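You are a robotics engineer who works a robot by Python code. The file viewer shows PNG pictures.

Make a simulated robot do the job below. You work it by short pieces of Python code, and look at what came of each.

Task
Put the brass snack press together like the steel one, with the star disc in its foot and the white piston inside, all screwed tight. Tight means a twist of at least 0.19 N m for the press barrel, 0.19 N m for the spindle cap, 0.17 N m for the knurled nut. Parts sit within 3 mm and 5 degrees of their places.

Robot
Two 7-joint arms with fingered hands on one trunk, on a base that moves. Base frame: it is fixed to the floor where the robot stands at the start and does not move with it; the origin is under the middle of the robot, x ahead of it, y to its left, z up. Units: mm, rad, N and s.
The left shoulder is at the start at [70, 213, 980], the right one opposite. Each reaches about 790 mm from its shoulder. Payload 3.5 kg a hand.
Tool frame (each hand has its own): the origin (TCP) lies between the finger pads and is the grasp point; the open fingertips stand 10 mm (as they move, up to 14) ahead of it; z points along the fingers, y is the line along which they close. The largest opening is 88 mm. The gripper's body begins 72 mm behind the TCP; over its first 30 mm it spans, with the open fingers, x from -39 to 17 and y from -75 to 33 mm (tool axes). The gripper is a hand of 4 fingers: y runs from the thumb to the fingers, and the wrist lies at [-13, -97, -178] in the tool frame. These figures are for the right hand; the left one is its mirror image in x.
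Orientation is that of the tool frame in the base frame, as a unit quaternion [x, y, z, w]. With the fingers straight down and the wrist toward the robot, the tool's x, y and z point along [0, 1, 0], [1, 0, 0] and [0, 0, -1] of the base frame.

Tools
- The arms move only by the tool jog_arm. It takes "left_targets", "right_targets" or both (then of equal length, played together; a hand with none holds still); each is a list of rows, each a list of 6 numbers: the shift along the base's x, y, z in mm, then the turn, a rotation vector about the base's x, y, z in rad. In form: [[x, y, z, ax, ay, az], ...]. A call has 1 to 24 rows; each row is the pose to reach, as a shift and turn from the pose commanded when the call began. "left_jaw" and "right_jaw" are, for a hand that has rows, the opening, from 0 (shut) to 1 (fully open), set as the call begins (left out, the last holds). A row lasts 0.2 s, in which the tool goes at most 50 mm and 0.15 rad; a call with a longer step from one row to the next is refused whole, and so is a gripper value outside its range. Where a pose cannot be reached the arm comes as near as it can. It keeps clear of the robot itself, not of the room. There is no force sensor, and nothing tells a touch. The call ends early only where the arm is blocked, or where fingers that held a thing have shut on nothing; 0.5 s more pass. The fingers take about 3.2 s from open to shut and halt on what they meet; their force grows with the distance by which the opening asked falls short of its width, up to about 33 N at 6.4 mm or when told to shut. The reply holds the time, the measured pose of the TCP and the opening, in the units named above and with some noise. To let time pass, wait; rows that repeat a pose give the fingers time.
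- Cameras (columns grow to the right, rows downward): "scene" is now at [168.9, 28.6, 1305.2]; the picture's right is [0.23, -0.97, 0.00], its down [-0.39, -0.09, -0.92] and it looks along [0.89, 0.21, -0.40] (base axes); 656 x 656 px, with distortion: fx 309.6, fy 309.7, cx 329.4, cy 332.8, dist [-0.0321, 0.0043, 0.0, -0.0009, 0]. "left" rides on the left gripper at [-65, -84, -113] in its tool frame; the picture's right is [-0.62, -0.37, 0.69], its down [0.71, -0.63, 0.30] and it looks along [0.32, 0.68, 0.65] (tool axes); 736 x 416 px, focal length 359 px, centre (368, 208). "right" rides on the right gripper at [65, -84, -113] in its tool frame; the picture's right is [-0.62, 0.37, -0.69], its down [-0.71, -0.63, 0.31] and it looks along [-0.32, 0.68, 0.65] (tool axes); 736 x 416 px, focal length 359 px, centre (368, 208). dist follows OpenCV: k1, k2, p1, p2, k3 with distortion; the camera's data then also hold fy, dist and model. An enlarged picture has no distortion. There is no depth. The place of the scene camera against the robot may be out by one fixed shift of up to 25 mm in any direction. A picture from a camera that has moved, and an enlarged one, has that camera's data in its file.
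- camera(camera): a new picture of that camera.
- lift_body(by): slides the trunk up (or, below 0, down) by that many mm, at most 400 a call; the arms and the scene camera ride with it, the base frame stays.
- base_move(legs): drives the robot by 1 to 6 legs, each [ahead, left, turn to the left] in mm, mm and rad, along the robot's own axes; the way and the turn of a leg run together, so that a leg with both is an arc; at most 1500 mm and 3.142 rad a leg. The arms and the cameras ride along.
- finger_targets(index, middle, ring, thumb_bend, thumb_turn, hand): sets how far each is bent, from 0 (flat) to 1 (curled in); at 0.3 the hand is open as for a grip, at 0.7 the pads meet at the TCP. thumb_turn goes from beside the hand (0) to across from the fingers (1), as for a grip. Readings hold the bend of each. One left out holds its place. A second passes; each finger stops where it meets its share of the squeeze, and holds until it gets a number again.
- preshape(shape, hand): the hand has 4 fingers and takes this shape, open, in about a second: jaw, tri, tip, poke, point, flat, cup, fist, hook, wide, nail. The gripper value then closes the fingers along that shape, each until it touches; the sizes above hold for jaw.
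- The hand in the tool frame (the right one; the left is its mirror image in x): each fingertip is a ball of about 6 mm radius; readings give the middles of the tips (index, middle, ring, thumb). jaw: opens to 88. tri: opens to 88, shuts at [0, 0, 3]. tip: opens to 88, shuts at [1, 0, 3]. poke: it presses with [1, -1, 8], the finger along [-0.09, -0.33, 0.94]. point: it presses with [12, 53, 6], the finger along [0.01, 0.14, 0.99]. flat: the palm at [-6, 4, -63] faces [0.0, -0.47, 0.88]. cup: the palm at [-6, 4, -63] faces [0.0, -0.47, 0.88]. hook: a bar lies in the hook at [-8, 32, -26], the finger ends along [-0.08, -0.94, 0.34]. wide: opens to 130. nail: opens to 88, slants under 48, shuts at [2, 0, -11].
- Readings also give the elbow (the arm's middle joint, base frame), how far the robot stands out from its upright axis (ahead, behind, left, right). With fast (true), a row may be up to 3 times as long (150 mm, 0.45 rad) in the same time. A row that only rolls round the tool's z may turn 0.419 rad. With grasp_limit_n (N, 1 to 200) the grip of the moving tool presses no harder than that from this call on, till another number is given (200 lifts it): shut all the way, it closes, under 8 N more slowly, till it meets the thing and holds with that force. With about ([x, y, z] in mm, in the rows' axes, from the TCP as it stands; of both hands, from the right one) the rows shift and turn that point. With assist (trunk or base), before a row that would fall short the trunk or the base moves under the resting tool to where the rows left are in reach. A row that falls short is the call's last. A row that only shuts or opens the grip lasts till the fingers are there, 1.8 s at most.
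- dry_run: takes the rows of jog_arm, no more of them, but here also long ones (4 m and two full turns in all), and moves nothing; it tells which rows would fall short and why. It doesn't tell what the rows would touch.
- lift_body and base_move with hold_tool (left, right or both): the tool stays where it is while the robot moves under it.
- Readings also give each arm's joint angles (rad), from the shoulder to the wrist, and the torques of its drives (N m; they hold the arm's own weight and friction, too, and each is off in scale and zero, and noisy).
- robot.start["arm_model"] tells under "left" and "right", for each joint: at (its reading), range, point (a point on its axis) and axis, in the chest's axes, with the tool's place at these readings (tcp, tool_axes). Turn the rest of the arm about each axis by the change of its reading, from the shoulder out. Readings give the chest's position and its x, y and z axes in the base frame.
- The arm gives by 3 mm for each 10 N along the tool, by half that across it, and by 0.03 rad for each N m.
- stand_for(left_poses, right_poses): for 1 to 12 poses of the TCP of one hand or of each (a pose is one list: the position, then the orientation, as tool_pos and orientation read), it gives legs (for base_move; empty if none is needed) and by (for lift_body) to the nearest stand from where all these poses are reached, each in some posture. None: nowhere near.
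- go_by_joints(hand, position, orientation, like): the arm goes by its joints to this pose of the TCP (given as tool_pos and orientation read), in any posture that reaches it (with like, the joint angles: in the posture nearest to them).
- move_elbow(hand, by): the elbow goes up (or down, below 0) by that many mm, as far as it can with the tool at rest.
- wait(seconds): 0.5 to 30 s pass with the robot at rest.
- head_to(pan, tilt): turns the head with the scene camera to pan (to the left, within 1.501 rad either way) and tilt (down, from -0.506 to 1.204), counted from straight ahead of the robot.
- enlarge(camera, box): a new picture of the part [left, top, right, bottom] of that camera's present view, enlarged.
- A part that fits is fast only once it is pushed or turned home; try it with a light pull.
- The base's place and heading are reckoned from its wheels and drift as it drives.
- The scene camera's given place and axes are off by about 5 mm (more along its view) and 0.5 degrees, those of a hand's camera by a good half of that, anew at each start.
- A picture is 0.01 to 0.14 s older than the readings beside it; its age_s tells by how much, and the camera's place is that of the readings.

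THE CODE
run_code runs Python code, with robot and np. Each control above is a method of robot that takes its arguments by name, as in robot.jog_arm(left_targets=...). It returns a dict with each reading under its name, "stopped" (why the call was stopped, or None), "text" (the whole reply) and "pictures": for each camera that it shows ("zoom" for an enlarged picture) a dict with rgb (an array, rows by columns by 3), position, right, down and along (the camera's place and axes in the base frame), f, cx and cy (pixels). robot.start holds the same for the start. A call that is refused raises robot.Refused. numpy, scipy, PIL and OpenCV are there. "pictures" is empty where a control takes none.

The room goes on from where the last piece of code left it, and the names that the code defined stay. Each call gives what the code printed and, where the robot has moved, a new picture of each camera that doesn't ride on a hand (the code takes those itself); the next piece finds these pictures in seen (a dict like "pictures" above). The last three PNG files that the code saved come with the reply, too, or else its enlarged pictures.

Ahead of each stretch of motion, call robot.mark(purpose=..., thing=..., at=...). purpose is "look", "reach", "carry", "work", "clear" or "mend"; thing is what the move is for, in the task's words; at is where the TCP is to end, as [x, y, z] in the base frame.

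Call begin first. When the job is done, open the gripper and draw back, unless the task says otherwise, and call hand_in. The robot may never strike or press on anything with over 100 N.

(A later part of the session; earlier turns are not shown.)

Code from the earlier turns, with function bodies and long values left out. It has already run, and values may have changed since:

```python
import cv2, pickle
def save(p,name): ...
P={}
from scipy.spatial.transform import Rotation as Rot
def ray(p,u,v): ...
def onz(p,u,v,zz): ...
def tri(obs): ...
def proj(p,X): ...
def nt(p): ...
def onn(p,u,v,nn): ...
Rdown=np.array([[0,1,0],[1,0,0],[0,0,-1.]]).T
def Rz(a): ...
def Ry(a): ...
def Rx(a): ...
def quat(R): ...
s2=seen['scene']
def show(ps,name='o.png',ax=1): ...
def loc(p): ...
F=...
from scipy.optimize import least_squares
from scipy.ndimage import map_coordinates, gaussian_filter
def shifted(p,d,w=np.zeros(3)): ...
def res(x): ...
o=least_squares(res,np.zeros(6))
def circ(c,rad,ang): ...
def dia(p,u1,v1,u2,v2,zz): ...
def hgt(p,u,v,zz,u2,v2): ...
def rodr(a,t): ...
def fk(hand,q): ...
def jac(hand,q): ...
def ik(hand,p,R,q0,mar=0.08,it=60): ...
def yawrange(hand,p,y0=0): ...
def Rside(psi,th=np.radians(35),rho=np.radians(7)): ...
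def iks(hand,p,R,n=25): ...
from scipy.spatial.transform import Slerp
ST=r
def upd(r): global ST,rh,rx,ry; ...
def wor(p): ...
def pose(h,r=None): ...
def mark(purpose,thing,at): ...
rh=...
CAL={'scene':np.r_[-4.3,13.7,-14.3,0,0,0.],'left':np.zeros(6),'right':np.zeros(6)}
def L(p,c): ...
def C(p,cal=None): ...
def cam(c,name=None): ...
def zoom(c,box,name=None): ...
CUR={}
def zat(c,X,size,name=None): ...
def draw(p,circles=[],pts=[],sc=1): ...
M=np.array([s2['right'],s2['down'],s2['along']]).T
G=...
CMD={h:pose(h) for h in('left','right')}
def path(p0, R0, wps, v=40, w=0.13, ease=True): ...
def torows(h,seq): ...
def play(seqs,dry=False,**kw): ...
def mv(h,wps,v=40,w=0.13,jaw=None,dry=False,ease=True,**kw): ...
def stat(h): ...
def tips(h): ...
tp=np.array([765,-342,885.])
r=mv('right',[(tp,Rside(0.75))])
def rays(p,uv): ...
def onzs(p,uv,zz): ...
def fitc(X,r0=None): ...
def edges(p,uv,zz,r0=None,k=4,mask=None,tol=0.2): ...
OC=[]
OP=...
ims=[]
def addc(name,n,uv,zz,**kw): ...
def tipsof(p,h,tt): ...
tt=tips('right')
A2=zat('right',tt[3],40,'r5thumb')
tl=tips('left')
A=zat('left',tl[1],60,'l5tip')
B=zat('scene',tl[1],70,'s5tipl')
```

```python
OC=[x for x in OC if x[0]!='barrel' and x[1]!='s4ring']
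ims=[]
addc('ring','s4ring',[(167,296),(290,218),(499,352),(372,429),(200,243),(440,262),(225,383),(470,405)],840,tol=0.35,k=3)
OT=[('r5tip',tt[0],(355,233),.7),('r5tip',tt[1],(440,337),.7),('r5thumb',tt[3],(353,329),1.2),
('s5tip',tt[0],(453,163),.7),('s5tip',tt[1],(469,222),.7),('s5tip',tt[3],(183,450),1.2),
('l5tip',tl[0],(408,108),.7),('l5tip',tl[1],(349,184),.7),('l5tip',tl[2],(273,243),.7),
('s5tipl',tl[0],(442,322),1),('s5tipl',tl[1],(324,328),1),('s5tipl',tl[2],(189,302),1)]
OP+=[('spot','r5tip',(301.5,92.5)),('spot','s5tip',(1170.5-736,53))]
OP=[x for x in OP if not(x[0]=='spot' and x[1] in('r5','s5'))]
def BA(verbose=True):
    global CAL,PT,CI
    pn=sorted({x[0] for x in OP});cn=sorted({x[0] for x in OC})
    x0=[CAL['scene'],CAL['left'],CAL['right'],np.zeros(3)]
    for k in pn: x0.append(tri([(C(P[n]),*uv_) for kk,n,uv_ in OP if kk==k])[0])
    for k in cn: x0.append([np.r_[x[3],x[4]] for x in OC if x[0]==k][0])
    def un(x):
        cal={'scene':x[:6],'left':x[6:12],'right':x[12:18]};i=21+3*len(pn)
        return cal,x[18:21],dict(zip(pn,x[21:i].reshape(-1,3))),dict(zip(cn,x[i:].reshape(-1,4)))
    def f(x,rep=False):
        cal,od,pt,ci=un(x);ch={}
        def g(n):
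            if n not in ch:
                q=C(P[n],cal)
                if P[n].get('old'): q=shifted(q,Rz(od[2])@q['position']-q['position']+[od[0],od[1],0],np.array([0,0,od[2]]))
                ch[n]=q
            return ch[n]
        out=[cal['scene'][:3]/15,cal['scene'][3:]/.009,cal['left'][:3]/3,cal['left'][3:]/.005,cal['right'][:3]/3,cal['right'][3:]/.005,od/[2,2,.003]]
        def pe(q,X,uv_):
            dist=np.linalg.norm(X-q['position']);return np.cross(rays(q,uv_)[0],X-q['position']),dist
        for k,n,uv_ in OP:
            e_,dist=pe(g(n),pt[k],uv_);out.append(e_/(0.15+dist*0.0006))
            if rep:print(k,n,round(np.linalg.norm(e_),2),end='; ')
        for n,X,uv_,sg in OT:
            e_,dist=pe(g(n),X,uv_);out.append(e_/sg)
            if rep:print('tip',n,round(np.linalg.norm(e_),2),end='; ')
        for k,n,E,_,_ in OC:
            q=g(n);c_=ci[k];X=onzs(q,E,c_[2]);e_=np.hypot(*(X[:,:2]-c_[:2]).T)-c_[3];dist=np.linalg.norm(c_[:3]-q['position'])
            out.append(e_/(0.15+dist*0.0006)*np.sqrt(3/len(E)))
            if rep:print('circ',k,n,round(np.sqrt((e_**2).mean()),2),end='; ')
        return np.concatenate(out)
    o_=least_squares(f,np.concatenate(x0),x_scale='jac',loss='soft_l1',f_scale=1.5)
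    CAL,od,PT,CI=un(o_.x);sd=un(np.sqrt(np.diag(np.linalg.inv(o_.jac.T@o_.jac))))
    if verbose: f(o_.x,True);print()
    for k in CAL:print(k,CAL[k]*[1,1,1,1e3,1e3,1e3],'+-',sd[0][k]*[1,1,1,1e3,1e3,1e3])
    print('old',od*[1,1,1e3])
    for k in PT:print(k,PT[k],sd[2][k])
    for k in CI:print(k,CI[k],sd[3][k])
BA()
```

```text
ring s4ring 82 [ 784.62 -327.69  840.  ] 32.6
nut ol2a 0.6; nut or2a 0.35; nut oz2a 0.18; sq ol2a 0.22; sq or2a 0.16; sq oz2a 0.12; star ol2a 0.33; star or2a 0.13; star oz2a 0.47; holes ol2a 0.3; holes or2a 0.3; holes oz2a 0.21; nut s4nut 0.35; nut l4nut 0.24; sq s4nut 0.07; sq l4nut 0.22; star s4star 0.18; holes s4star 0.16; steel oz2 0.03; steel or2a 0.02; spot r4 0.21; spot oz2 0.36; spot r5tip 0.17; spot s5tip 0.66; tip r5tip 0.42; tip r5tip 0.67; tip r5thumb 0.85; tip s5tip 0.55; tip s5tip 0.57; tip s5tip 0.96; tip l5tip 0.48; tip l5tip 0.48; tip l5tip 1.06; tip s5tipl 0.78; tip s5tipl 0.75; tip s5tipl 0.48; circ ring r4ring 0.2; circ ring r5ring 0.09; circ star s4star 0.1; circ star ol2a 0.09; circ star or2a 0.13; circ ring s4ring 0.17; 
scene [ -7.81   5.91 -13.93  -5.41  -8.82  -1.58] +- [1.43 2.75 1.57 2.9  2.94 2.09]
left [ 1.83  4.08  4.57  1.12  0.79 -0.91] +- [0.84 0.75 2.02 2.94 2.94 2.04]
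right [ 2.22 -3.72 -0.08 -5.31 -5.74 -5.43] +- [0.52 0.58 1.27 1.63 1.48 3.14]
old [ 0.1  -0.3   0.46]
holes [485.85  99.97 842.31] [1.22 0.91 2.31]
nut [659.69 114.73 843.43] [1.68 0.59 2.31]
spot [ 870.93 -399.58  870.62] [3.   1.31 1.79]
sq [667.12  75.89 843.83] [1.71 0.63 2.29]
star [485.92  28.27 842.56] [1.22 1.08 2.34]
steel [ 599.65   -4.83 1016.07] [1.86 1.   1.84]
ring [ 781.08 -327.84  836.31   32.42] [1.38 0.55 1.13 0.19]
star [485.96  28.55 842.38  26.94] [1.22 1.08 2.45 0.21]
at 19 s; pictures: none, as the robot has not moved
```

```python
def zfit(p,uv,c_,rad,z0):
    q=C(p);return least_squares(lambda x:np.hypot(*(onzs(q,uv,x[0])[:,:2]-np.array(c_[:2])).T)-rad,[z0]).x[0]
cr=CI['ring']
print('bottom',zfit(P['r4ring'],[(1020-656,387),(1120-656,359)],cr,cr[3],820),zfit(P['s4ring'],[(350,488),(250,466)],cr,cr[3],820))
E,c_,rad=edges(P['r4ring'],[(905-656,252),(1070-656,142),(1168-656,208),(1005-656,316)],cr[2]);print('inner',c_,rad)
E,c_,rad=edges(P['s4ring'],[(187,298),(295,229),(479,348),(368,415)],cr[2],tol=.35);print('inner',c_,rad)
site=np.array([380,-40,820.])
for psi in(1.6,1.9):
  for hh in (80,):
    ys=np.arange(0,-3.3,-0.2)
    print(psi,hh)
    play({'right':[(np.array([500,-300,880.]),Rside(1.2)),(site+[0,0,16],Rside(psi))],'left':[(np.array([450,150,1100.]),Rz(-0.2)@Rdown),(site+[0,0,200],Rz(-.2)@Rdown)]+[(site+[0,0,hh],Rz(y)@Rdown) for y in ys]},dry=True)
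```

```text
bottom 820.2212304812596 820.5027873090851
inner [ 781.55 -328.11  836.31] 28.447616041561886
inner [ 781.71 -328.02  836.31] 28.50227574729812
1.6 80
left hand would fall short: row 1, 2, 3, 4, 5, 6, 7, 8, 9, 10, 11, 12, 13, 19 (row 1: the arm would meet the robot's body; short by 164.0 mm and 0.122 rad; another posture of the arm reaches the last pose; with assist the robot looks for a place from which the rows are in reach)
left fingertips at the last pose, as now bent (base frame): [[806.0, 514.0, 899.0], [812.0, 501.0, 898.0], [818.0, 489.0, 901.0], [895.0, 557.0, 899.0]]
right fingertips at the last pose, as now bent (base frame): [[889.0, 563.0, 846.0], [895.0, 558.0, 835.0], [932.0, 552.0, 833.0], [810.0, 506.0, 831.0]]
1.9 80
left hand would fall short: row 1, 2, 3, 4, 5, 6, 7, 8, 9, 10, 11, 12, 13, 19 (row 1: the arm would meet the robot's body; short by 164.0 mm and 0.122 rad; another posture of the arm reaches the last pose; with assist the robot looks for a place from which the rows are in reach)
left fingertips at the last pose, as now bent (base frame): [[806.0, 514.0, 899.0], [812.0, 501.0, 898.0], [818.0, 489.0, 901.0], [895.0, 557.0, 899.0]]
right fingertips at the last pose, as now bent (base frame): [[879.0, 572.0, 846.0], [886.0, 570.0, 835.0], [922.0, 575.0, 833.0], [820.0, 494.0, 831.0]]
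at 19 s; pictures: scene
```

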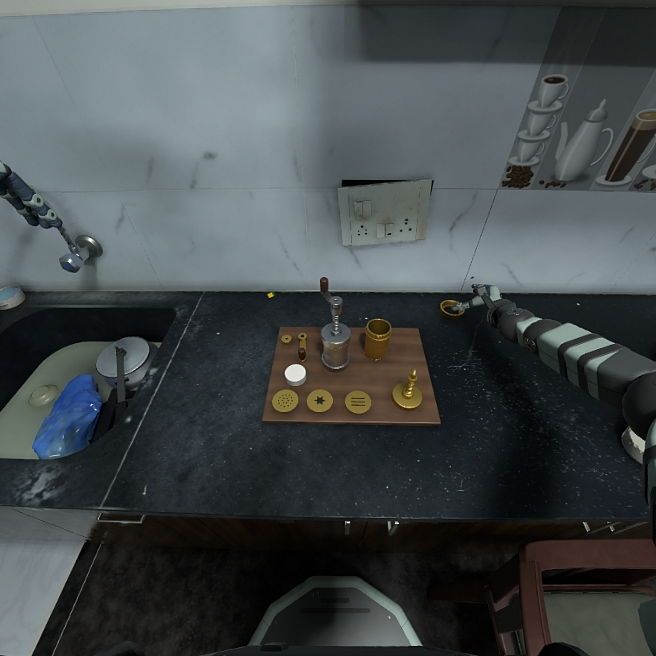

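```python
H=1133
def Rd(y):return Rz(y)@Rdown
for nm,p,R in [('hover',(470,50,950),Rd(-0.2)),('site',(360,-20,900),Rd(-0.3)),('site',(360,-20,900),Rd(-1.6)),('site',(360,-20,900),Rd(-3.0))]:
    print(nm)
    for x in iks('left',np.array(p)-[0,0,H],R)[:12:3]: print(x[0],x[1],x[2]+[0,0,H])
for HH in (1133,1200,1270):
  for st_ in [(360,-40),(360,0),(360,50)]: print(HH,st_,[yawrange('left',np.array([*st_,zz-HH]),-1.2) for zz in(900,1000)])
qa=np.array(ST['left_joint angles']);qb=iks('left',np.array([470,50,950-H]),Rd(-0.2))[0][1];print(qb)
for t in np.linspace(0,1,9):
    p,R,pts,_=fk('left',qa+(qb-qa)*t);print(p+[0,0,H],pts[3]+[0,0,H],pts[5]+[0,0,H])
```

```text
hover
0.39 [2.53 0.02 0.58 2.12 0.44 0.17 0.1 ] [ 255.3   200.43 1362.65]
0.15 [ 2.67 -0.25  0.34  2.13  0.09  0.15  0.22] [ 221.01  129.41 1373.42]
0.1 [ 2.68 -0.3   0.3   2.13  0.02  0.14  0.24] [ 215.02  115.65 1372.05]
0.08 [ 2.69 -0.32  0.28  2.13 -0.    0.14  0.25] [ 212.88  110.62 1371.29]
site
0.16 [2.01 0.02 1.26 2.3  1.3  0.46 0.41] [ 338.72  190.94 1251.3 ]
0.08 [ 2.56 -0.32  0.82  2.33  0.54  0.37  0.53] [ 232.64   98.27 1352.02]
0.08 [ 2.56 -0.32  0.82  2.33  0.54  0.37  0.53] [ 232.64   98.27 1352.02]
0.08 [ 2.56 -0.32  0.82  2.33  0.54  0.38  0.53] [ 232.57   98.28 1352.07]
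site
code12:25: RuntimeWarning: divide by zero encountered in scalar divide
  dq*=min(1,0.4/np.abs(dq).max());q=np.clip(q+dq,rg[:,0]+mar,rg[:,1]-mar)
0.41 [ 2.03  0.43  0.97  2.1   0.37 -0.14 -1.47] [ 324.36  311.66 1242.69]
0.41 [ 2.37  0.01  0.4   2.1  -0.35 -0.14 -1.25] [ 291.41  202.26 1327.59]
0.08 [ 2.45 -0.32  0.1   2.08 -0.8  -0.08 -1.13] [ 266.47  115.54 1331.1 ]
site
0.31 [ 2.1  -0.09  0.77  1.56  0.37 -1.15 -2.63] [ 329.43  165.36 1264.32]
0.09 [ 2.21 -0.31  0.31  1.53 -0.66 -1.12 -2.02] [ 307.01  113.97 1278.24]
1133 (360, -40) [[-3.3, 0.2], [-3.5, 0.6]]
1133 (360, 0) [[-3.4, 0.5], [-3.6, 0.9]]
1133 (360, 50) [[-3.4, -0.9], [-3.6, -0.9]]
1200 (360, -40) [[-3.2, -0.0], [-3.4, 0.3]]
1200 (360, 0) [[-3.3, 0.2], [-3.5, 0.7]]
1200 (360, 50) [[-3.4, 0.8], [-3.5, -1.0]]
1270 (360, -40) [[-3.1, -0.0], [-3.3, 0.1]]
1270 (360, 0) [[-3.2, 0.1], [-3.4, 0.3]]
1270 (360, 50) [[-3.3, 0.5], [-3.4, -0.6]]
[2.44 0.14 0.72 2.11 0.62 0.19 0.04]
[ 437.44  343.09 1236.65] [ 135.81  181.77 1420.5 ] [ 339.58  355.59 1413.95]
[ 483.92  312.81 1182.97] [ 158.75  189.5  1414.76] [ 388.52  335.43 1360.61]
[ 514.56  277.1  1126.75] [ 180.27  196.38 1407.31] [ 423.17  305.93 1305.59]
[ 529.66  237.73 1072.44] [ 200.14  202.61 1398.54] [ 442.96  269.42 1253.13]
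[ 531.    196.68 1024.35] [ 218.24  208.43 1388.82] [ 448.65  228.71 1207.01]
[521.72 155.93 986.1 ] [ 234.54  214.09 1378.46] [ 442.11  186.8  1170.16]
[505.77 117.15 960.2 ] [ 249.09  219.88 1367.75] [ 426.02  146.65 1144.43]
[487.32  81.58 948.05] [ 261.96  226.04 1356.85] [ 403.44  110.88 1130.47]
[469.99  50.   950.  ] [ 273.29  232.83 1345.89] [ 377.5    81.59 1127.81]
at 19 s; pictures: none, as the robot has not moved
```

```python
tp=np.array([470,50,955.])
mark("reach","star disc",tp)
r=upd(robot.go_by_joints(hand='left',position=list(wor(tp)),orientation=quat(Rz(rh)@Rd(-0.2)),like=list(qb)))
CMD['left']=(tp,Rd(-0.2));print(r['stopped']);stat('left');stat('right');print(loc(r['chest position']),loc(r['left_elbow']))
show([cam('left','l6'),zat('left',PT['star'],80,'l6star')],'a.png',0)
show([zat('left',[640,90,845],120,'l6nut'),zat('left',[600,-50,900],170,'l6b')],'b.png',0)
```

```text
None
left t 22.4 p [471.07  49.13 955.3 ] err [ 1.07 -0.87  0.3 ] rot err mrad [-4.21  4.72  2.97] w 87.4 bend [0.3, 0.3, 0.3, 0.3, 0.97]
   tips [[-6.2, 49.5, 1.0], [8.2, 50.5, 3.1], [23.1, 50.3, 0.2], [0.0, -50.5, 1.3]] q [2.482, 0.134, 0.71, 2.131, 0.607, 0.175, 0.061] tau [9.31, 2.28, 2.39, -3.49, -0.05, 0.44, 0.01]
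right t 22.4 p [ 763.95 -341.51  886.2 ] err [-1.05  0.49  1.2 ] rot err mrad [-2.42 -0.35 -1.78] w 85.0 bend [0.3, 0.3, 0.05, 0.34, 0.98]
   tips [[4.6, 49.0, 1.5], [-9.2, 50.3, 3.1], [-27.2, 77.7, -16.8], [0.3, -50.4, 1.4]] q [1.47, 0.691, 1.079, 0.911, -0.028, 0.202, -0.117] tau [15.48, 0.16, 3.51, -0.91, -1.37, 0.3, 0.1]
[   3.06   -2.27 1132.7 ] [ 266.2   230.63 1352.6 ]
at 22 s; pictures: scene, a.png, b.png
```

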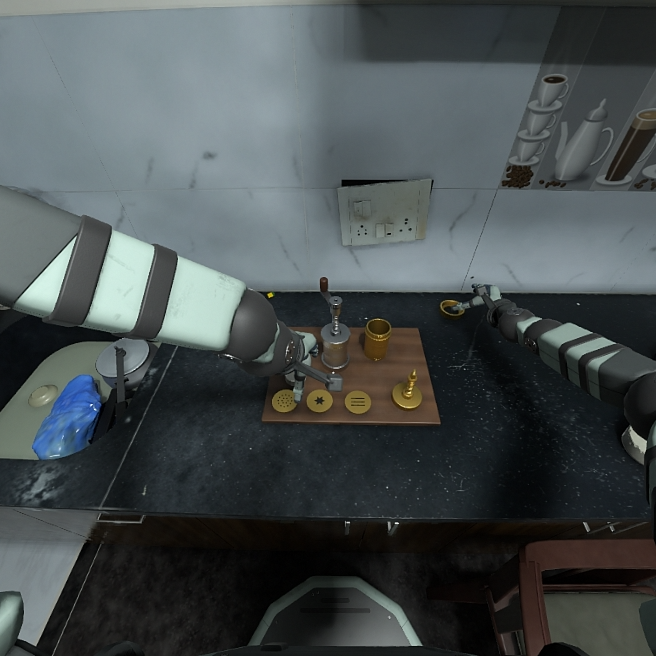

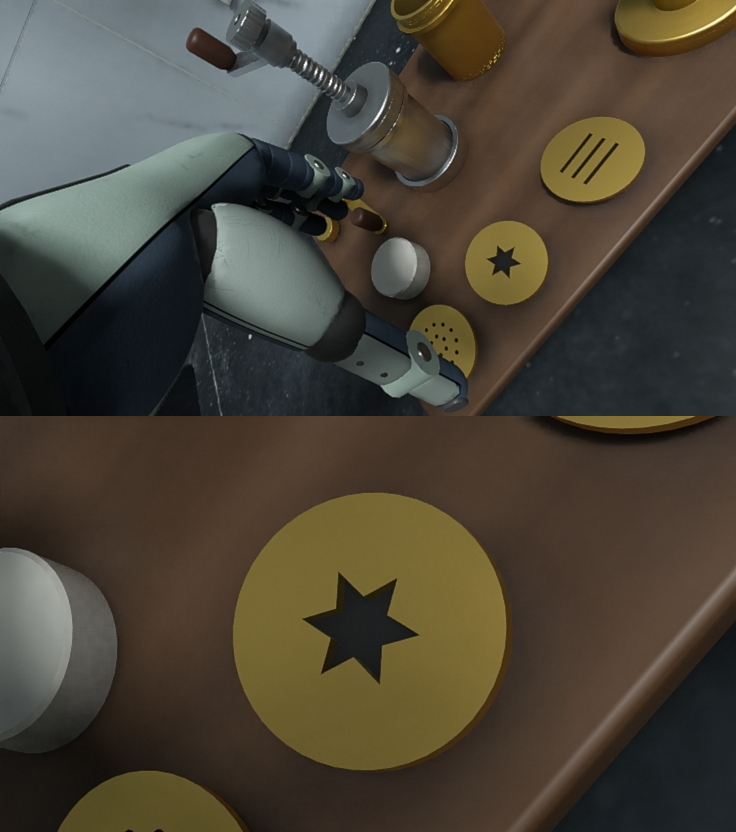

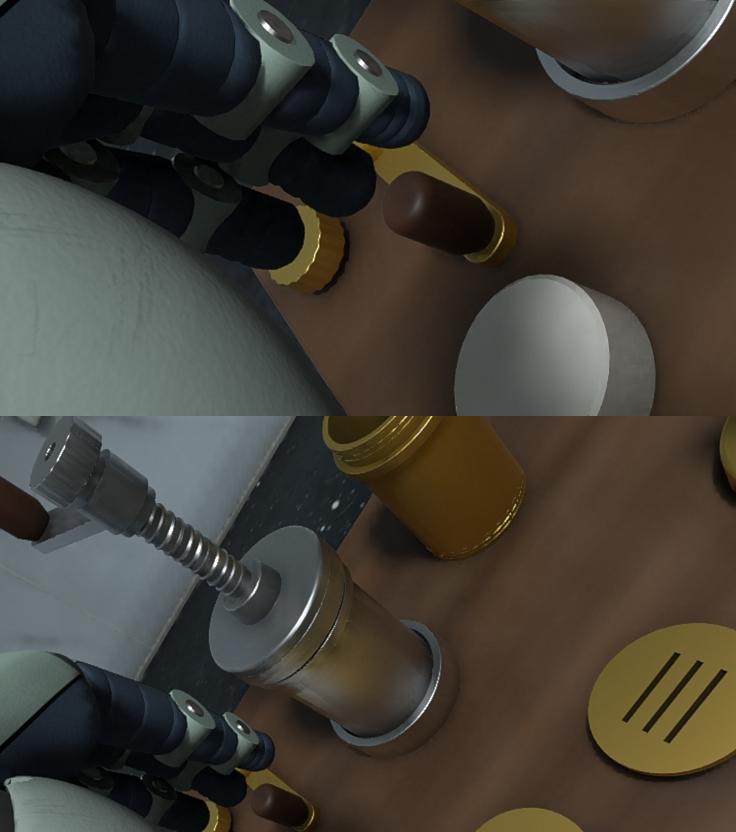

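```python
OP+=[('star','l6star',(359.8,211.2)),('steel','l6b',(50.5,34.5))]
ims=[]
addc('star','l6star',[(233,631-416),(372,492-416),(506,625-416),(365,769-416)],843)
addc('slit','l6b',[(588,712-416),(690,623-416),(660,772-416),(620,650-416),(725,755-416)],843,k=2)
addc('slit','or2b',[(189,281),(220,249),(251,281),(220,314)],843,k=2)
addc('slit','oz2a',[(457,520),(522,469),(592,521),(526,570)],843,k=2)
BA(False)
tl=tips('left')
B=zat('scene',(tl[0]+tl[3])/2,130,'s6tip');A=zat('scene',PT['steel'],130,'s6steel')
show([draw(B,pts=tl),draw(A,pts=[PT['steel']])],'a.png')
for st_,psi in(((360,-20),1.7),((360,-20),1.9)):
    site=np.array([*st_,820.])
    ys=np.arange(0,-3.5,-0.2)
    play({'right':[(np.array([500,-300,880.]),Rside(1.2)),(site+[0,0,16],Rside(psi))],'left':[(np.array([450,50,1000.]),Rz(-0.2)@Rdown),(site+[0,0,200],Rz(-.2)@Rdown)]+[(site+[0,0,80],Rz(y)@Rdown) for y in ys]},dry=True)
```

```text
star l6star 90 [487.01  29.74 843.  ] 26.97
slit l6b 64 [483.87 -49.31 843.  ] 26.98
slit or2b 66 [482.41 -49.97 843.  ] 27.02
slit oz2a 86 [483.21 -50.47 843.  ] 26.81
scene [ -7.78   7.57 -14.87  -3.8   -7.29   0.3 ] +- [1.34 1.69 1.4  2.63 2.06 1.53]
left [ 2.25  4.3   3.67  1.47  0.11 -2.43] +- [0.58 0.67 1.04 2.51 1.99 1.39]
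right [ 2.19 -3.87 -0.42 -5.69 -5.49 -5.2 ] +- [0.52 0.55 1.15 1.43 1.42 2.41]
old [ 0.45  0.28 -0.07]
holes [485.36 100.39 844.57] [1.12 0.56 1.57]
nut [658.73 114.84 845.6 ] [1.47 0.47 1.66]
spot [ 870.8  -399.61  870.78] [2.94 1.28 1.74]
sq [666.16  76.12 845.95] [1.48 0.46 1.65]
star [485.08  29.11 845.13] [1.02 0.47 1.42]
steel [ 599.13   -4.4  1017.13] [1.16 0.45 0.8 ]
ring [ 781.25 -327.8   836.15   32.46] [1.36 0.5  1.12 0.19]
slit [482.07 -49.16 845.49  26.8 ] [0.99 0.6  1.42 0.19]
star [485.44  29.27 844.78  26.82] [0.97 0.45 1.34 0.16]
left hand would fall short: row 20 (row 20: the arm would meet the robot's body; short by 0.0 mm and 2.374 rad; another posture of the arm reaches the last pose; with assist the robot looks for a place from which the rows are in reach)
left fingertips at the last pose, as now bent (base frame): [[778.0, 530.0, 898.0], [781.0, 517.0, 897.0], [785.0, 503.0, 900.0], [874.0, 555.0, 899.0]]
right fingertips at the last pose, as now bent (base frame): [[858.0, 573.0, 846.0], [865.0, 569.0, 835.0], [903.0, 567.0, 834.0], [785.0, 508.0, 831.0]]
left hand would fall short: row 20 (row 20: the arm would meet the robot's body; short by 0.0 mm and 2.374 rad; another posture of the arm reaches the last pose; with assist the robot looks for a place from which the rows are in reach)
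left fingertips at the last pose, as now bent (base frame): [[778.0, 530.0, 898.0], [781.0, 517.0, 897.0], [785.0, 503.0, 900.0], [874.0, 555.0, 899.0]]
right fingertips at the last pose, as now bent (base frame): [[851.0, 579.0, 846.0], [858.0, 576.0, 835.0], [896.0, 582.0, 834.0], [792.0, 501.0, 831.0]]
at 22 s; pictures: scene, a.png
```

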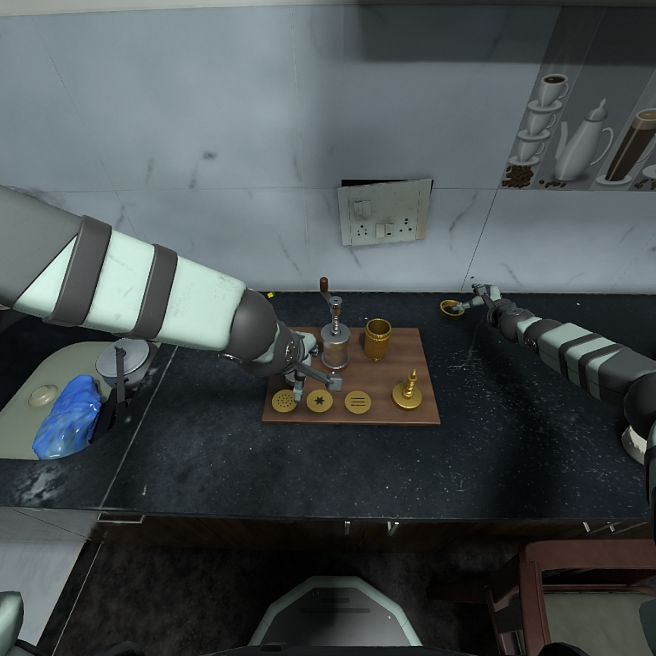

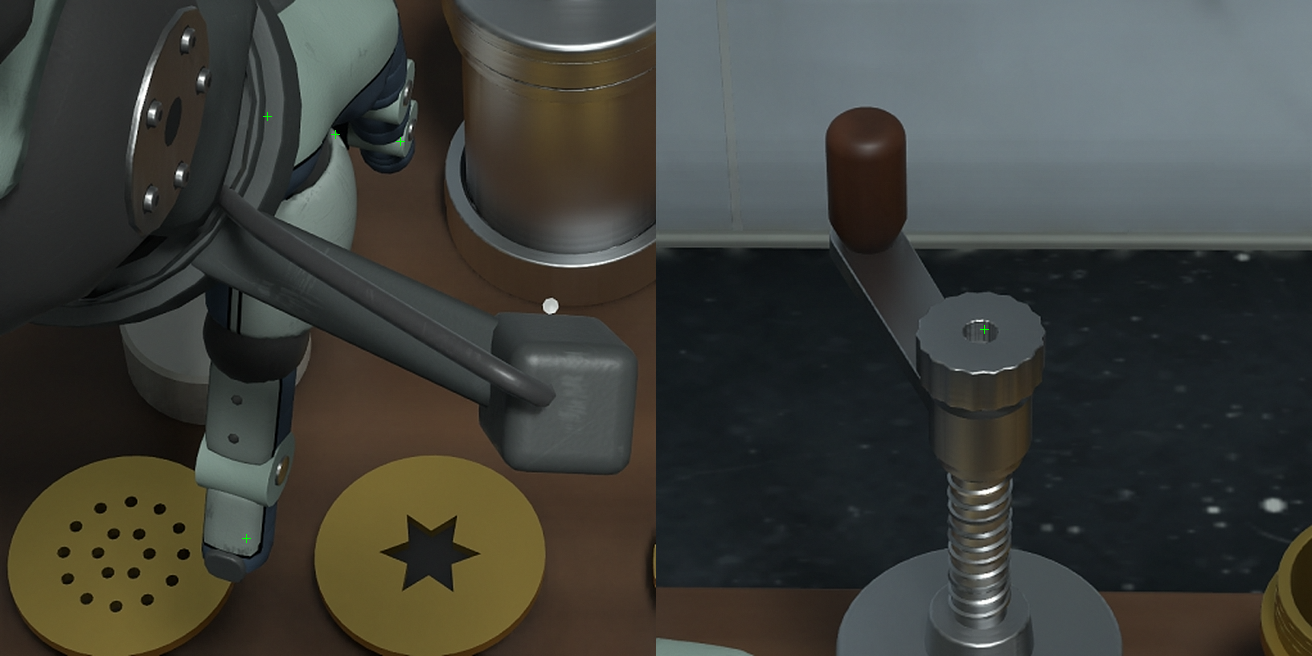

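```python
for c_ in('left','scene'):
  for i in range(3):
    r_=robot.camera(camera=c_);p=r_['pictures'][c_];print(list(r_.keys())[:6],loc(p['position']),np.array(p['along'])*1000)
for n,uv_,h,pn in(('s6tip',(550.5,305.5),'left','l6'),('s5tip',(511,170),'right','r5')):
    q=C(P[n]);print(n,uv_,'nominal',proj(q,P[pn]['position']),'cal',proj(q,C(P[pn])['position']))
    p,R=P[pn]['poses'][h];print(R.T@(P[pn]['position']-p))
for n in('s4','s4ring','s5tip','s6tip','s6steel'):print(n,P[n]['position'],P[n]['along']*1000,P[n]['right']*1000)
```

```text
['stopped', 'text', 'taken', 'pictures'] [ 376.84    2.79 1069.4 ] [ 522.6  543.7 -656.6]
['stopped', 'text', 'taken', 'pictures'] [ 376.84    2.79 1069.4 ] [ 522.6  543.7 -656.6]
['stopped', 'text', 'taken', 'pictures'] [ 376.84    2.79 1069.4 ] [ 522.6  543.7 -656.6]
['stopped', 'text', 'taken', 'pictures'] [ 153.58   -2.85 1415.  ] [ 589.8  366.9 -719.4]
['stopped', 'text', 'taken', 'pictures'] [ 153.58   -2.85 1415.  ] [ 589.8  366.9 -719.4]
['stopped', 'text', 'taken', 'pictures'] [ 153.58   -2.85 1415.  ] [ 589.8  366.9 -719.4]
s6tip (550.5, 305.5) nominal [[548.67 379.42]] cal [[528.08 402.89]]
[ -64.46  -83.77 -113.46]
s5tip (511, 170) nominal [[515.87 234.61]] cal [[539.73 216.1 ]]
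[  64.72  -86.48 -112.16]
s4 [ 153.85   -2.43 1415.  ] [ 694.48   -1.18 -719.51] [   -2.54 -1000.      -0.82]
s4ring [ 153.85   -2.43 1415.  ] [ 694.48   -1.18 -719.51] [   -2.54 -1000.      -0.82]
s5tip [ 152.98   -2.12 1415.2 ] [ 694.98   -1.38 -719.03] [   -2.6  -1000.      -0.59]
s6tip [ 153.58   -2.85 1415.  ] [ 694.61   -1.03 -719.38] [   -2.59 -1000.      -1.07]
s6steel [ 153.58   -2.85 1415.  ] [ 694.61   -1.03 -719.38] [   -2.59 -1000.      -1.07]
at 22 s; pictures: none, as the robot has not moved
```

```python
def rel(p,tp_,R):
    M=np.array([p['right'],p['down'],p['along']]).T
    return R.T@(p['position']-tp_),Rot.from_matrix(R.T@M).as_rotvec()*1000
s_=robot.start
for h,n in(('left','l0'),('right','r0')):print(n,rel(P[n],np.array(s_[h+'_tool_pos']),Rot.from_quat(s_[h+'_orientation']).as_matrix()))
print('l2',rel(P['l2'],np.array([575.7, 813.5, 1233.8]),Rot.from_quat([0.486, 0.874, -0.001, 0.001]).as_matrix()))
print('r2',rel(P['r2'],np.array([835.8, 598.8, 1228.6]),Rot.from_quat([0.486, 0.874, -0.001, 0.0]).as_matrix()))
for h,ns in(('left',['l4','l5tip','l6']),('right',['r4','r5'])):
    for n in ns:print(n,rel(P[n],*P[n]['poses'][h]))
p=cam('right');print(rel(p,*p['poses']['right']))
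print(ST['left_orientation'],ST['left_tool_pos'])
def fkpose(h,r=None):
    r=r or ST;p,R,_,_=fk(h,np.array(r[h+'_joint angles']));A=np.array(r['chest axes']).T
    return loc(np.array(r['chest position'])+A@p),Rz(-rh)@A@R
for h in('left','right'):print(h,fkpose(h)[0]-pose(h)[0], fkpose(h,robot.start)[0]-pose(h,robot.start)[0])
```

```text
l0 (array([ -65.92,  -83.6 , -113.31]), array([ -787.73,  -759.89, -2242.24]))
r0 (array([  66.99,  -83.81, -110.75]), array([-783.73,  762.72, 2243.72]))
l2 (array([ -66.01,  -84.22, -113.36]), array([ -787.02,  -761.68, -2240.6 ]))
r2 (array([  65.93,  -83.96, -113.72]), array([-785.1 ,  761.91, 2240.86]))
l4 (array([ -65.57,  -82.33, -112.86]), array([ -784.7 ,  -766.17, -2244.13]))
l5tip (array([ -65.98,  -83.77, -114.21]), array([ -786.77,  -767.04, -2243.25]))
l6 (array([ -64.46,  -83.77, -113.46]), array([ -790.14,  -760.43, -2239.66]))
r4 (array([  64.99,  -82.86, -113.58]), array([-785.02,  763.79, 2244.  ]))
r5 (array([  64.72,  -86.48, -112.16]), array([-786.39,  761.52, 2242.27]))
(array([  64.61,  -86.25, -112.43]), array([-784.76,  760.4 , 2244.28]))
[0.569, 0.823, -0.003, 0.001] [883.5, 657.4, 955.3]
left [-1.61 -0.2   1.21] [-3.4  -0.58  1.02]
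right [-1.95 -1.33  1.55] [-3.08 -0.98 -0.11]
at 22 s; pictures: none, as the robot has not moved
```

```python
cr=CI['ring'].copy();ZC=820.2
gp=np.r_[cr[:2],ZC+17]-Rz(0.75)@np.array([1.9,-0.8,0])
mark("reach","brass foot ring",gp)
upd(robot.finger_targets(hand='right',index=0.25,middle=0.33,ring=0.12,thumb_bend=0.37));stat('right')
print((tips('right')-pose('right')[0])@Rz(0.75))
```

```text
right t 23.3 p [ 763.95 -341.51  886.1 ] err [-1.05  0.49  1.1 ] rot err mrad [-2.42 -0.35 -1.78] w 80.1 bend [0.27, 0.33, 0.12, 0.35, 0.97]
   tips [[5.9, 51.7, 0.2], [-9.7, 47.5, 2.9], [-25.6, 71.0, -9.4], [1.4, -42.9, 2.7]] q [1.47, 0.691, 1.079, 0.911, -0.028, 0.202, -0.117] tau [15.54, -0.07, 3.58, -1.19, -1.36, 0.24, 0.08]
[[  3.47 -50.72  11.08]
 [ -3.28 -48.32  -3.65]
 [-22.52 -72.34  -6.63]
 [  3.08  42.51  -5.72]]
at 23 s; pictures: scene
```

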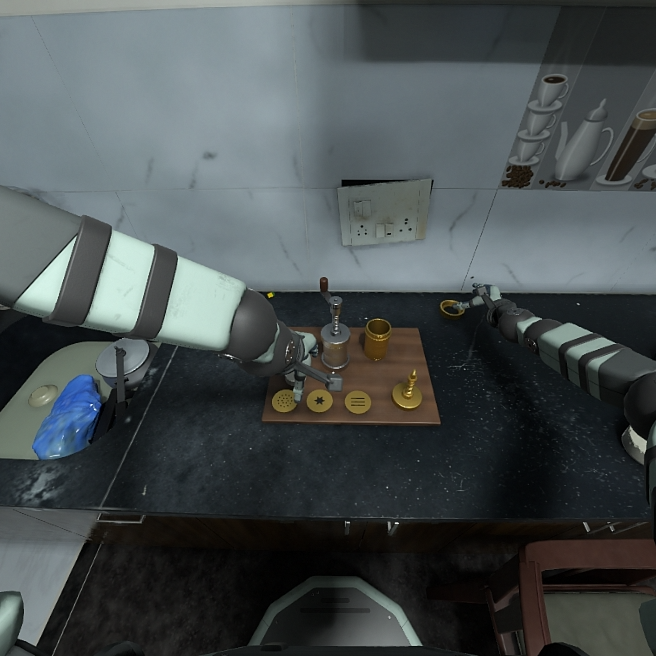

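```python
gp=np.r_[cr[:2],ZC+15.3]-Rz(0.75)@np.array([0.7,-0.8,0])
mv('right',[(gp+[-2,-2,20],None,20),(gp,None,10)]);stat('right');tt=tips('right');print(tt-[cr[0],cr[1],ZC])
A=zat('right',cr[:3],100,'r7');B=zat('scene',cr[:3],130,'s7')
show([draw(A,[(cr[:3],cr[3])],tt),draw(B,[(cr[:3],cr[3])],tt)],'a.png')
```

```text
right t 25.3 p [ 776.89 -328.72  836.7 ] err [-3.31 -1.03  1.2 ] rot err mrad [ 0.29  0.79 -3.48] w 81.3 bend [0.27, 0.33, 0.12, 0.35, 0.97]
   tips [[6.0, 52.7, 0.5], [-9.7, 47.5, 2.9], [-25.6, 71.0, -9.4], [1.6, -42.7, 1.4]] q [1.304, 0.501, 1.087, 0.574, -0.101, 0.101, -0.068] tau [16.62, 0.93, 1.97, -1.3, -1.44, 0.31, 0.07]
[[ 33.61 -36.29  27.48]
 [ 26.1  -38.55  12.72]
 [ 28.35 -69.24   9.64]
 [-31.68  31.64  11.83]]
at 25 s; pictures: scene, a.png
```

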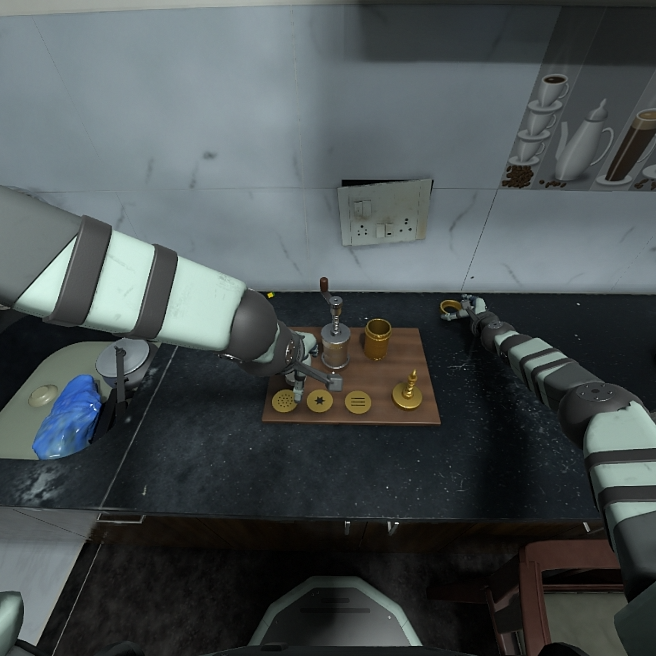

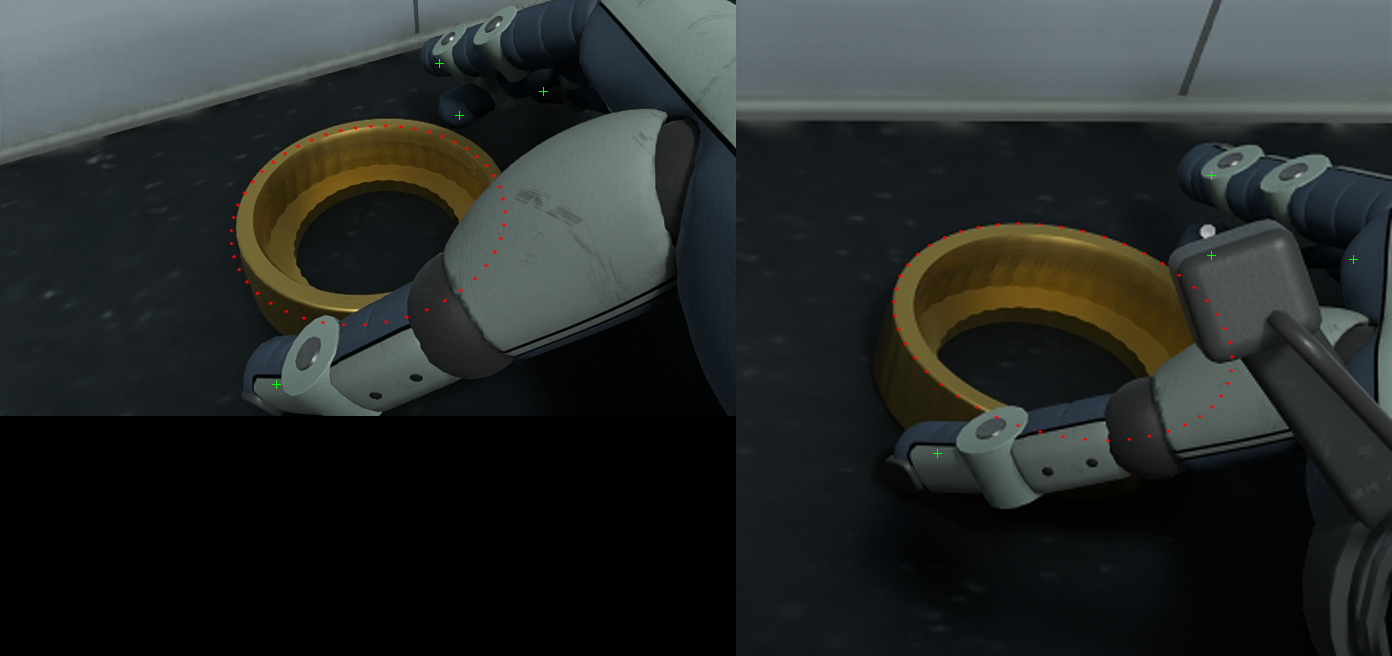

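```python
print(rel(P['r7'],*P['r7']['poses']['right']), fkpose('right')[0]-pose('right')[0])
r_=robot.camera(camera='right');print(r_['text'],r_['taken'],r_['pictures']['right']['age_s'])
print(robot.dry_run(right_targets=[[0,0,0,0,0,0]])['text']);print(np.array([wor(x) for x in tt]))
E,c_,rad=edges(P['r7'],[(236,230),(385,119),(490,160),(270,297),(280,153)],cr[2],mask=lambda u,v:v<-0.6*(u-300)+300);print(len(E),c_,rad,cr)
```

```text
(array([  65.02,  -84.24, -111.56]), array([-783.05,  762.21, 2240.48])) [-0.05 -0.15  0.8 ]
taken  0.032
every row is in reach
right fingertips at the last pose, as now bent (base frame): [[1395.0, 491.0, 848.0], [1389.0, 485.0, 834.0], [1407.0, 459.0, 830.0], [1303.0, 513.0, 831.0]]
[[1393.94  488.9   847.68]
 [1388.77  483.01  832.92]
 [1406.92  458.16  829.84]
 [1302.59  511.96  832.03]]
57 [ 783.59 -329.93  836.15] 32.8622131349695 [ 781.25 -327.8   836.15   32.46]
at 25 s; pictures: scene
```

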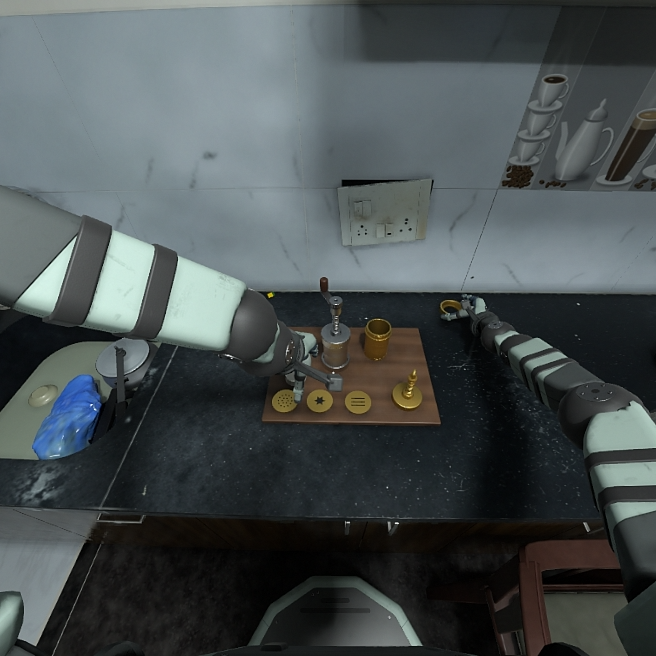

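```python
MNT={'left':(np.array([-65.3,-83.8,-113.]),Rot.from_rotvec([-.786,-.762,-2.242]).as_matrix()),'right':(np.array([65.3,-83.8,-113.]),Rot.from_rotvec([-.786,.762,2.242]).as_matrix())}
def fixcam(q,use_read=True):
    c_=q['cam']
    if c_=='scene' or q.get('fixed'):return q
    M=np.array([q['right'],q['down'],q['along']]).T;R=M@MNT[c_][1].T
    if use_read: R=Rot.from_matrix([R,q['poses'][c_][1]]).mean().as_matrix()
    p=q['position']-R@MNT[c_][0]
    if use_read: p=(p+q['poses'][c_][0])/2
    q['tool']=(p,R);q['position']=p+R@MNT[c_][0];q['right'],q['down'],q['along']=(R@MNT[c_][1]).T;q['fixed']=True
    q['st']=(c_,)+tuple(np.round(p,2));return q
L0=L
def L(p,c_): return fixcam(L0(p,c_))
for n,q in P.items():
    if 'cam' in q: fixcam(q,not q.get('old'))
def totool(p,X): return (np.array(X)-p['tool'][0])@p['tool'][1]
def fromtool(p,X): return p['tool'][0]+np.array(X)@p['tool'][1].T
tr=[[4.6,49.0,1.5],[-9.2,50.3,3.1],None,[0.3,-50.4,1.4]];tlt=[[-6.2,49.5,1.0],[8.2,50.5,3.1],[23.1,50.3,0.2],[0.0,-50.5,1.3]]
# (picture, picture that gives the hand's pose, tool point, uv, sigma)
OT=[('r5tip','r5tip',tr[0],(355,233),.6),('r5tip','r5tip',tr[1],(440,337),.6),('r5thumb','r5tip',tr[3],(353,329),1.2),
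('s5tip','r5tip',tr[0],(453,163),.7),('s5tip','r5tip',tr[1],(469,222),.7),('s5tip','r5tip',tr[3],(183,450),1.2),
('l5tip','l5tip',tlt[0],(408,108),.6),('l5tip','l5tip',tlt[1],(349,184),.6),('l5tip','l5tip',tlt[2],(273,243),.7),
('s5tipl','l5tip',tlt[0],(442,322),1),('s5tipl','l5tip',tlt[1],(324,328),1),('s5tipl','l5tip',tlt[2],(189,302),1),
('s6tip','l6',tlt[0],(386,143),.7),('s6tip','l6',tlt[3],(236,548),1.0),('s7','r7',[6.0,52.7,0.5],(1207-736,172),.7)]
OP+=[('steel','s6steel',(980.5-656,331.5)),('star','s6tip',(429.7,553)),('holes','s6tip',(123.7,553.5))]
OC.append(('ring','r7',E,c_,rad))
def BA(verbose=False):
    global CAL,PT,CI,NU
    pn=sorted({x[0] for x in OP});cn=sorted({x[0] for x in OC})
    sn=sorted({P[n]['st'] for n in [x[1] for x in OP]+[x[1] for x in OC]+[x[1] for x in OT]+[x[0] for x in OT] if 'st' in P[n]})
    x0=[CAL['scene'],CAL['left'],CAL['right'],np.zeros(3)]
    for k in pn: x0.append(tri([(C(P[n]),*uv_) for kk,n,uv_ in OP if kk==k])[0])
    for k in cn: x0.append([np.r_[x[3],x[4]] for x in OC if x[0]==k][0])
    x0.append(np.zeros(6*len(sn)))
    def un(x):
        cal={'scene':x[:6],'left':x[6:12],'right':x[12:18]};i=21+3*len(pn);j=i+4*len(cn)
        return cal,x[18:21],dict(zip(pn,x[21:i].reshape(-1,3))),dict(zip(cn,x[i:j].reshape(-1,4))),dict(zip(sn,x[j:].reshape(-1,6)))
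    def f(x,rep=False):
        cal,od,pt,ci,nu=un(x);ch={}
        def g(n):
            if n not in ch:
                q=C(P[n],cal)
                if 'st' in q:
                    d=nu[q['st']];Rn=Rot.from_rotvec(d[3:]).as_matrix();v=q['position']-q['tool'][0]
                    q=shifted(q,d[:3]+Rn@v-v,d[3:]);q['tool']=(q['tool'][0]+d[:3],Rn@q['tool'][1])
                if q.get('old'): q=shifted(q,Rz(od[2])@q['position']-q['position']+[od[0],od[1],0],np.array([0,0,od[2]]))
                ch[n]=q
            return ch[n]
        out=[cal['scene'][:3]/15,cal['scene'][3:]/.009,cal['left'][:3]/3,cal['left'][3:]/.005,cal['right'][:3]/3,cal['right'][3:]/.005,od/[2,2,.003]]+[d/np.repeat([.7,.0015],3) for d in nu.values()]
        def pe(q,X,uv_): return np.cross(rays(q,uv_)[0],X-q['position']),np.linalg.norm(X-q['position'])
        for k,n,uv_ in OP:
            e_,dist=pe(g(n),pt[k],uv_);out.append(e_/(0.1+dist*0.0005))
            if rep:print(k,n,round(np.linalg.norm(e_),2),end='; ')
        for n,m,X,uv_,sg in OT:
            e_,dist=pe(g(n),fromtool(g(m),X),uv_);out.append(e_/sg)
            if rep:print('tip',n,round(np.linalg.norm(e_),2),end='; ')
        for k,n,E,_,_ in OC:
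            q=g(n);c_=ci[k];X=onzs(q,E,c_[2]);e_=np.hypot(*(X[:,:2]-c_[:2]).T)-c_[3];dist=np.linalg.norm(c_[:3]-q['position'])
            out.append(e_/(0.1+dist*0.0005)*np.sqrt(4/len(E)))
            if rep:print('circ',k,n,round(np.sqrt((e_**2).mean()),2),end='; ')
        return np.concatenate(out)
    o_=least_squares(f,np.concatenate(x0),x_scale='jac',loss='soft_l1',f_scale=1.5,max_nfev=15)
    CAL,od,PT,CI,NU=un(o_.x);sd=un(np.sqrt(np.diag(np.linalg.inv(o_.jac.T@o_.jac))))
    if verbose: f(o_.x,True);print()
    for k in CAL:print(k,CAL[k]*[1,1,1,1e3,1e3,1e3],'+-',sd[0][k]*[1,1,1,1e3,1e3,1e3])
    for k in PT:print(k,PT[k],sd[2][k])
    for k in CI:print(k,CI[k],sd[3][k])
BA(True)
for k,v in NU.items():print(k[0],np.array(k[1:]),v*[1,1,1,1e3,1e3,1e3])
def c3(p,E,rad,z0):
    q=C(p);c_,_,_=fitc(onzs(q,E,z0))
    return least_squares(lambda x:np.hypot(*(onzs(q,E,x[2])[:,:2]-x[:2]).T)-rad,c_).x
cr=CI['ring'].copy();c_=c3(P['r7'],E,cr[3],836);print(c_)
print((fromtool(P['r7'],ST['right_fingertips'])-c_+[0,0,16])@Rz(0.75))
```

```text
nut ol2a 0.42; nut or2a 0.25; nut oz2a 0.03; sq ol2a 0.09; sq or2a 0.11; sq oz2a 0.05; star ol2a 0.06; star or2a 0.4; star oz2a 0.18; holes ol2a 0.21; holes or2a 0.16; holes oz2a 0.14; nut s4nut 0.1; nut l4nut 0.08; sq s4nut 0.15; sq l4nut 0.05; star s4star 0.04; holes s4star 0.04; steel oz2 0.24; steel or2a 0.11; spot r4 0.26; spot oz2 0.44; spot r5tip 0.09; spot s5tip 0.29; star l6star 0.12; steel l6b 0.02; steel s6steel 0.08; star s6tip 0.16; holes s6tip 0.12; tip r5tip 0.48; tip r5tip 0.56; tip r5thumb 0.63; tip s5tip 0.52; tip s5tip 0.46; tip s5tip 0.68; tip l5tip 0.67; tip l5tip 0.5; tip l5tip 0.99; tip s5tipl 1.03; tip s5tipl 0.39; tip s5tipl 0.79; tip s6tip 0.68; tip s6tip 1.16; tip s7 0.35; circ ring r4ring 0.08; circ ring r5ring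 0.05; circ star s4star 0.1; circ star ol2a 0.07; circ star or2a 0.12; circ ring s4ring 0.12; circ star l6star 0.05; circ slit l6b 0.08; circ slit or2b 0.15; circ slit oz2a 0.13; circ ring r7 0.04; 
scene [ -8.68   4.67 -16.01  -1.63 -10.65   2.55] +- [1.41 1.88 1.42 2.58 2.25 1.71]
left [ 1.3   3.06  3.82  1.72 -0.18 -0.8 ] +- [0.67 0.68 1.32 2.9  2.68 1.77]
right [-0.14  0.03 -0.89  1.88  0.04 -1.92] +- [0.59 0.55 1.26 2.19 2.31 2.44]
holes [485.58 100.09 844.38] [1.28 0.72 1.85]
nut [659.74 114.86 845.08] [1.98 0.67 2.09]
spot [ 869.28 -399.02  871.31] [2.8  1.35 1.75]
sq [667.17  76.05 845.39] [2.05 0.63 2.13]
star [485.31  28.78 844.77] [1.25 0.72 1.85]
steel [ 598.15   -4.84 1017.24] [1.35 0.68 1.15]
ring [ 780.88 -327.28  836.03   32.45] [1.45 0.76 1.19 0.17]
slit [482.6  -49.69 844.42  26.87] [1.26 0.83 1.86 0.16]
star [485.65  28.9  844.51  26.84] [1.22 0.72 1.79 0.14]
left [ 292.25  343.9  1234.25] [ 0.02 -0.09 -0.17 -0.01  0.38 -0.3 ]
left [ 442.77  341.51 1233.56] [ 0.23 -0.29 -0.11  0.03  0.02 -0.09]
left [ 443.93  341.5  1233.03] [ 0.35 -0.01  0.21 -0.25 -0.86  0.36]
left [471.19  49.64 955.59] [-0.87  0.87 -0.67  0.26  0.15 -0.02]
right [ 399.46   25.41 1229.29] [-0.28 -0.3   0.29 -0.29  0.23  0.18]
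right [ 570.62 -330.71  988.22] [ 0.39 -0.08  0.16  0.23 -0.18 -0.15]
right [ 763.36 -340.2   885.15] [-0.03 -0.47  0.3  -0.36 -0.19  0.03]
right [ 777.22 -328.21  836.2 ] [ 0.05  0.56 -0.08  0.05 -0.02 -0.01]
[ 780.78 -327.85  836.14]
[[  0.88 -49.6   27.08]
 [ -6.15 -46.16  12.32]
 [-25.4  -70.16   9.26]
 [ -0.68  44.59  11.36]]
at 25 s; pictures: none, as the robot has not moved
```

```python
gp=CMD['right'][0]+Rz(0.75)@np.array([2.4,0,-1.0])
mv('right',[(gp,None)]);stat('right')
upd(robot.finger_targets(hand='right',middle=0.50,thumb_bend=0.50));stat('right');print(ST['stopped'])
A=zat('right',cr[:3],100,'r8');B=zat('scene',cr[:3],130,'s8');tt=fromtool(A,ST['right_fingertips'])
print((tt-cr[:3]+[0,0,16])@Rz(0.75))
show([draw(A,[(cr[:3],cr[3])],tt),draw(B,[(cr[:3],cr[3])],tt)],'a.png')
```

```text
right t 25.8 p [ 780.56 -326.05  835.4 ] err [-1.4 -0.   0.9] rot err mrad [ 1.08 -0.82  0.93] w 81.6 bend [0.26, 0.33, 0.12, 0.35, 0.97]
   tips [[6.0, 52.7, 0.5], [-9.7, 47.5, 2.9], [-25.6, 71.0, -9.4], [1.6, -42.7, 1.4]] q [1.295, 0.48, 1.089, 0.536, -0.101, 0.084, -0.065] tau [16.18, 1.11, 2.1, -1.49, -1.39, 0.29, 0.11]
right t 27.1 p [ 779.89 -325.99  836.2 ] err [-2.06  0.06  1.7 ] rot err mrad [-3.36 -1.26  0.71] w 77.4 bend [0.26, 0.47, 0.12, 0.39, 0.96]
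   tips [[6.0, 54.3, 1.0], [-9.0, 30.6, 3.0], [-25.6, 71.0, -9.4], [4.3, -39.3, 1.8]] q [1.295, 0.482, 1.089, 0.536, -0.103, 0.086, -0.066] tau [16.01, 0.86, 2.03, -1.04, -1.28, 0.2, 0.13]
None
[[  3.87 -51.45  27.08]
 [ -3.09 -29.61  10.81]
 [-22.77 -70.5    9.39]
 [  3.55  41.19  13.62]]
at 27 s; pictures: scene, a.png
```

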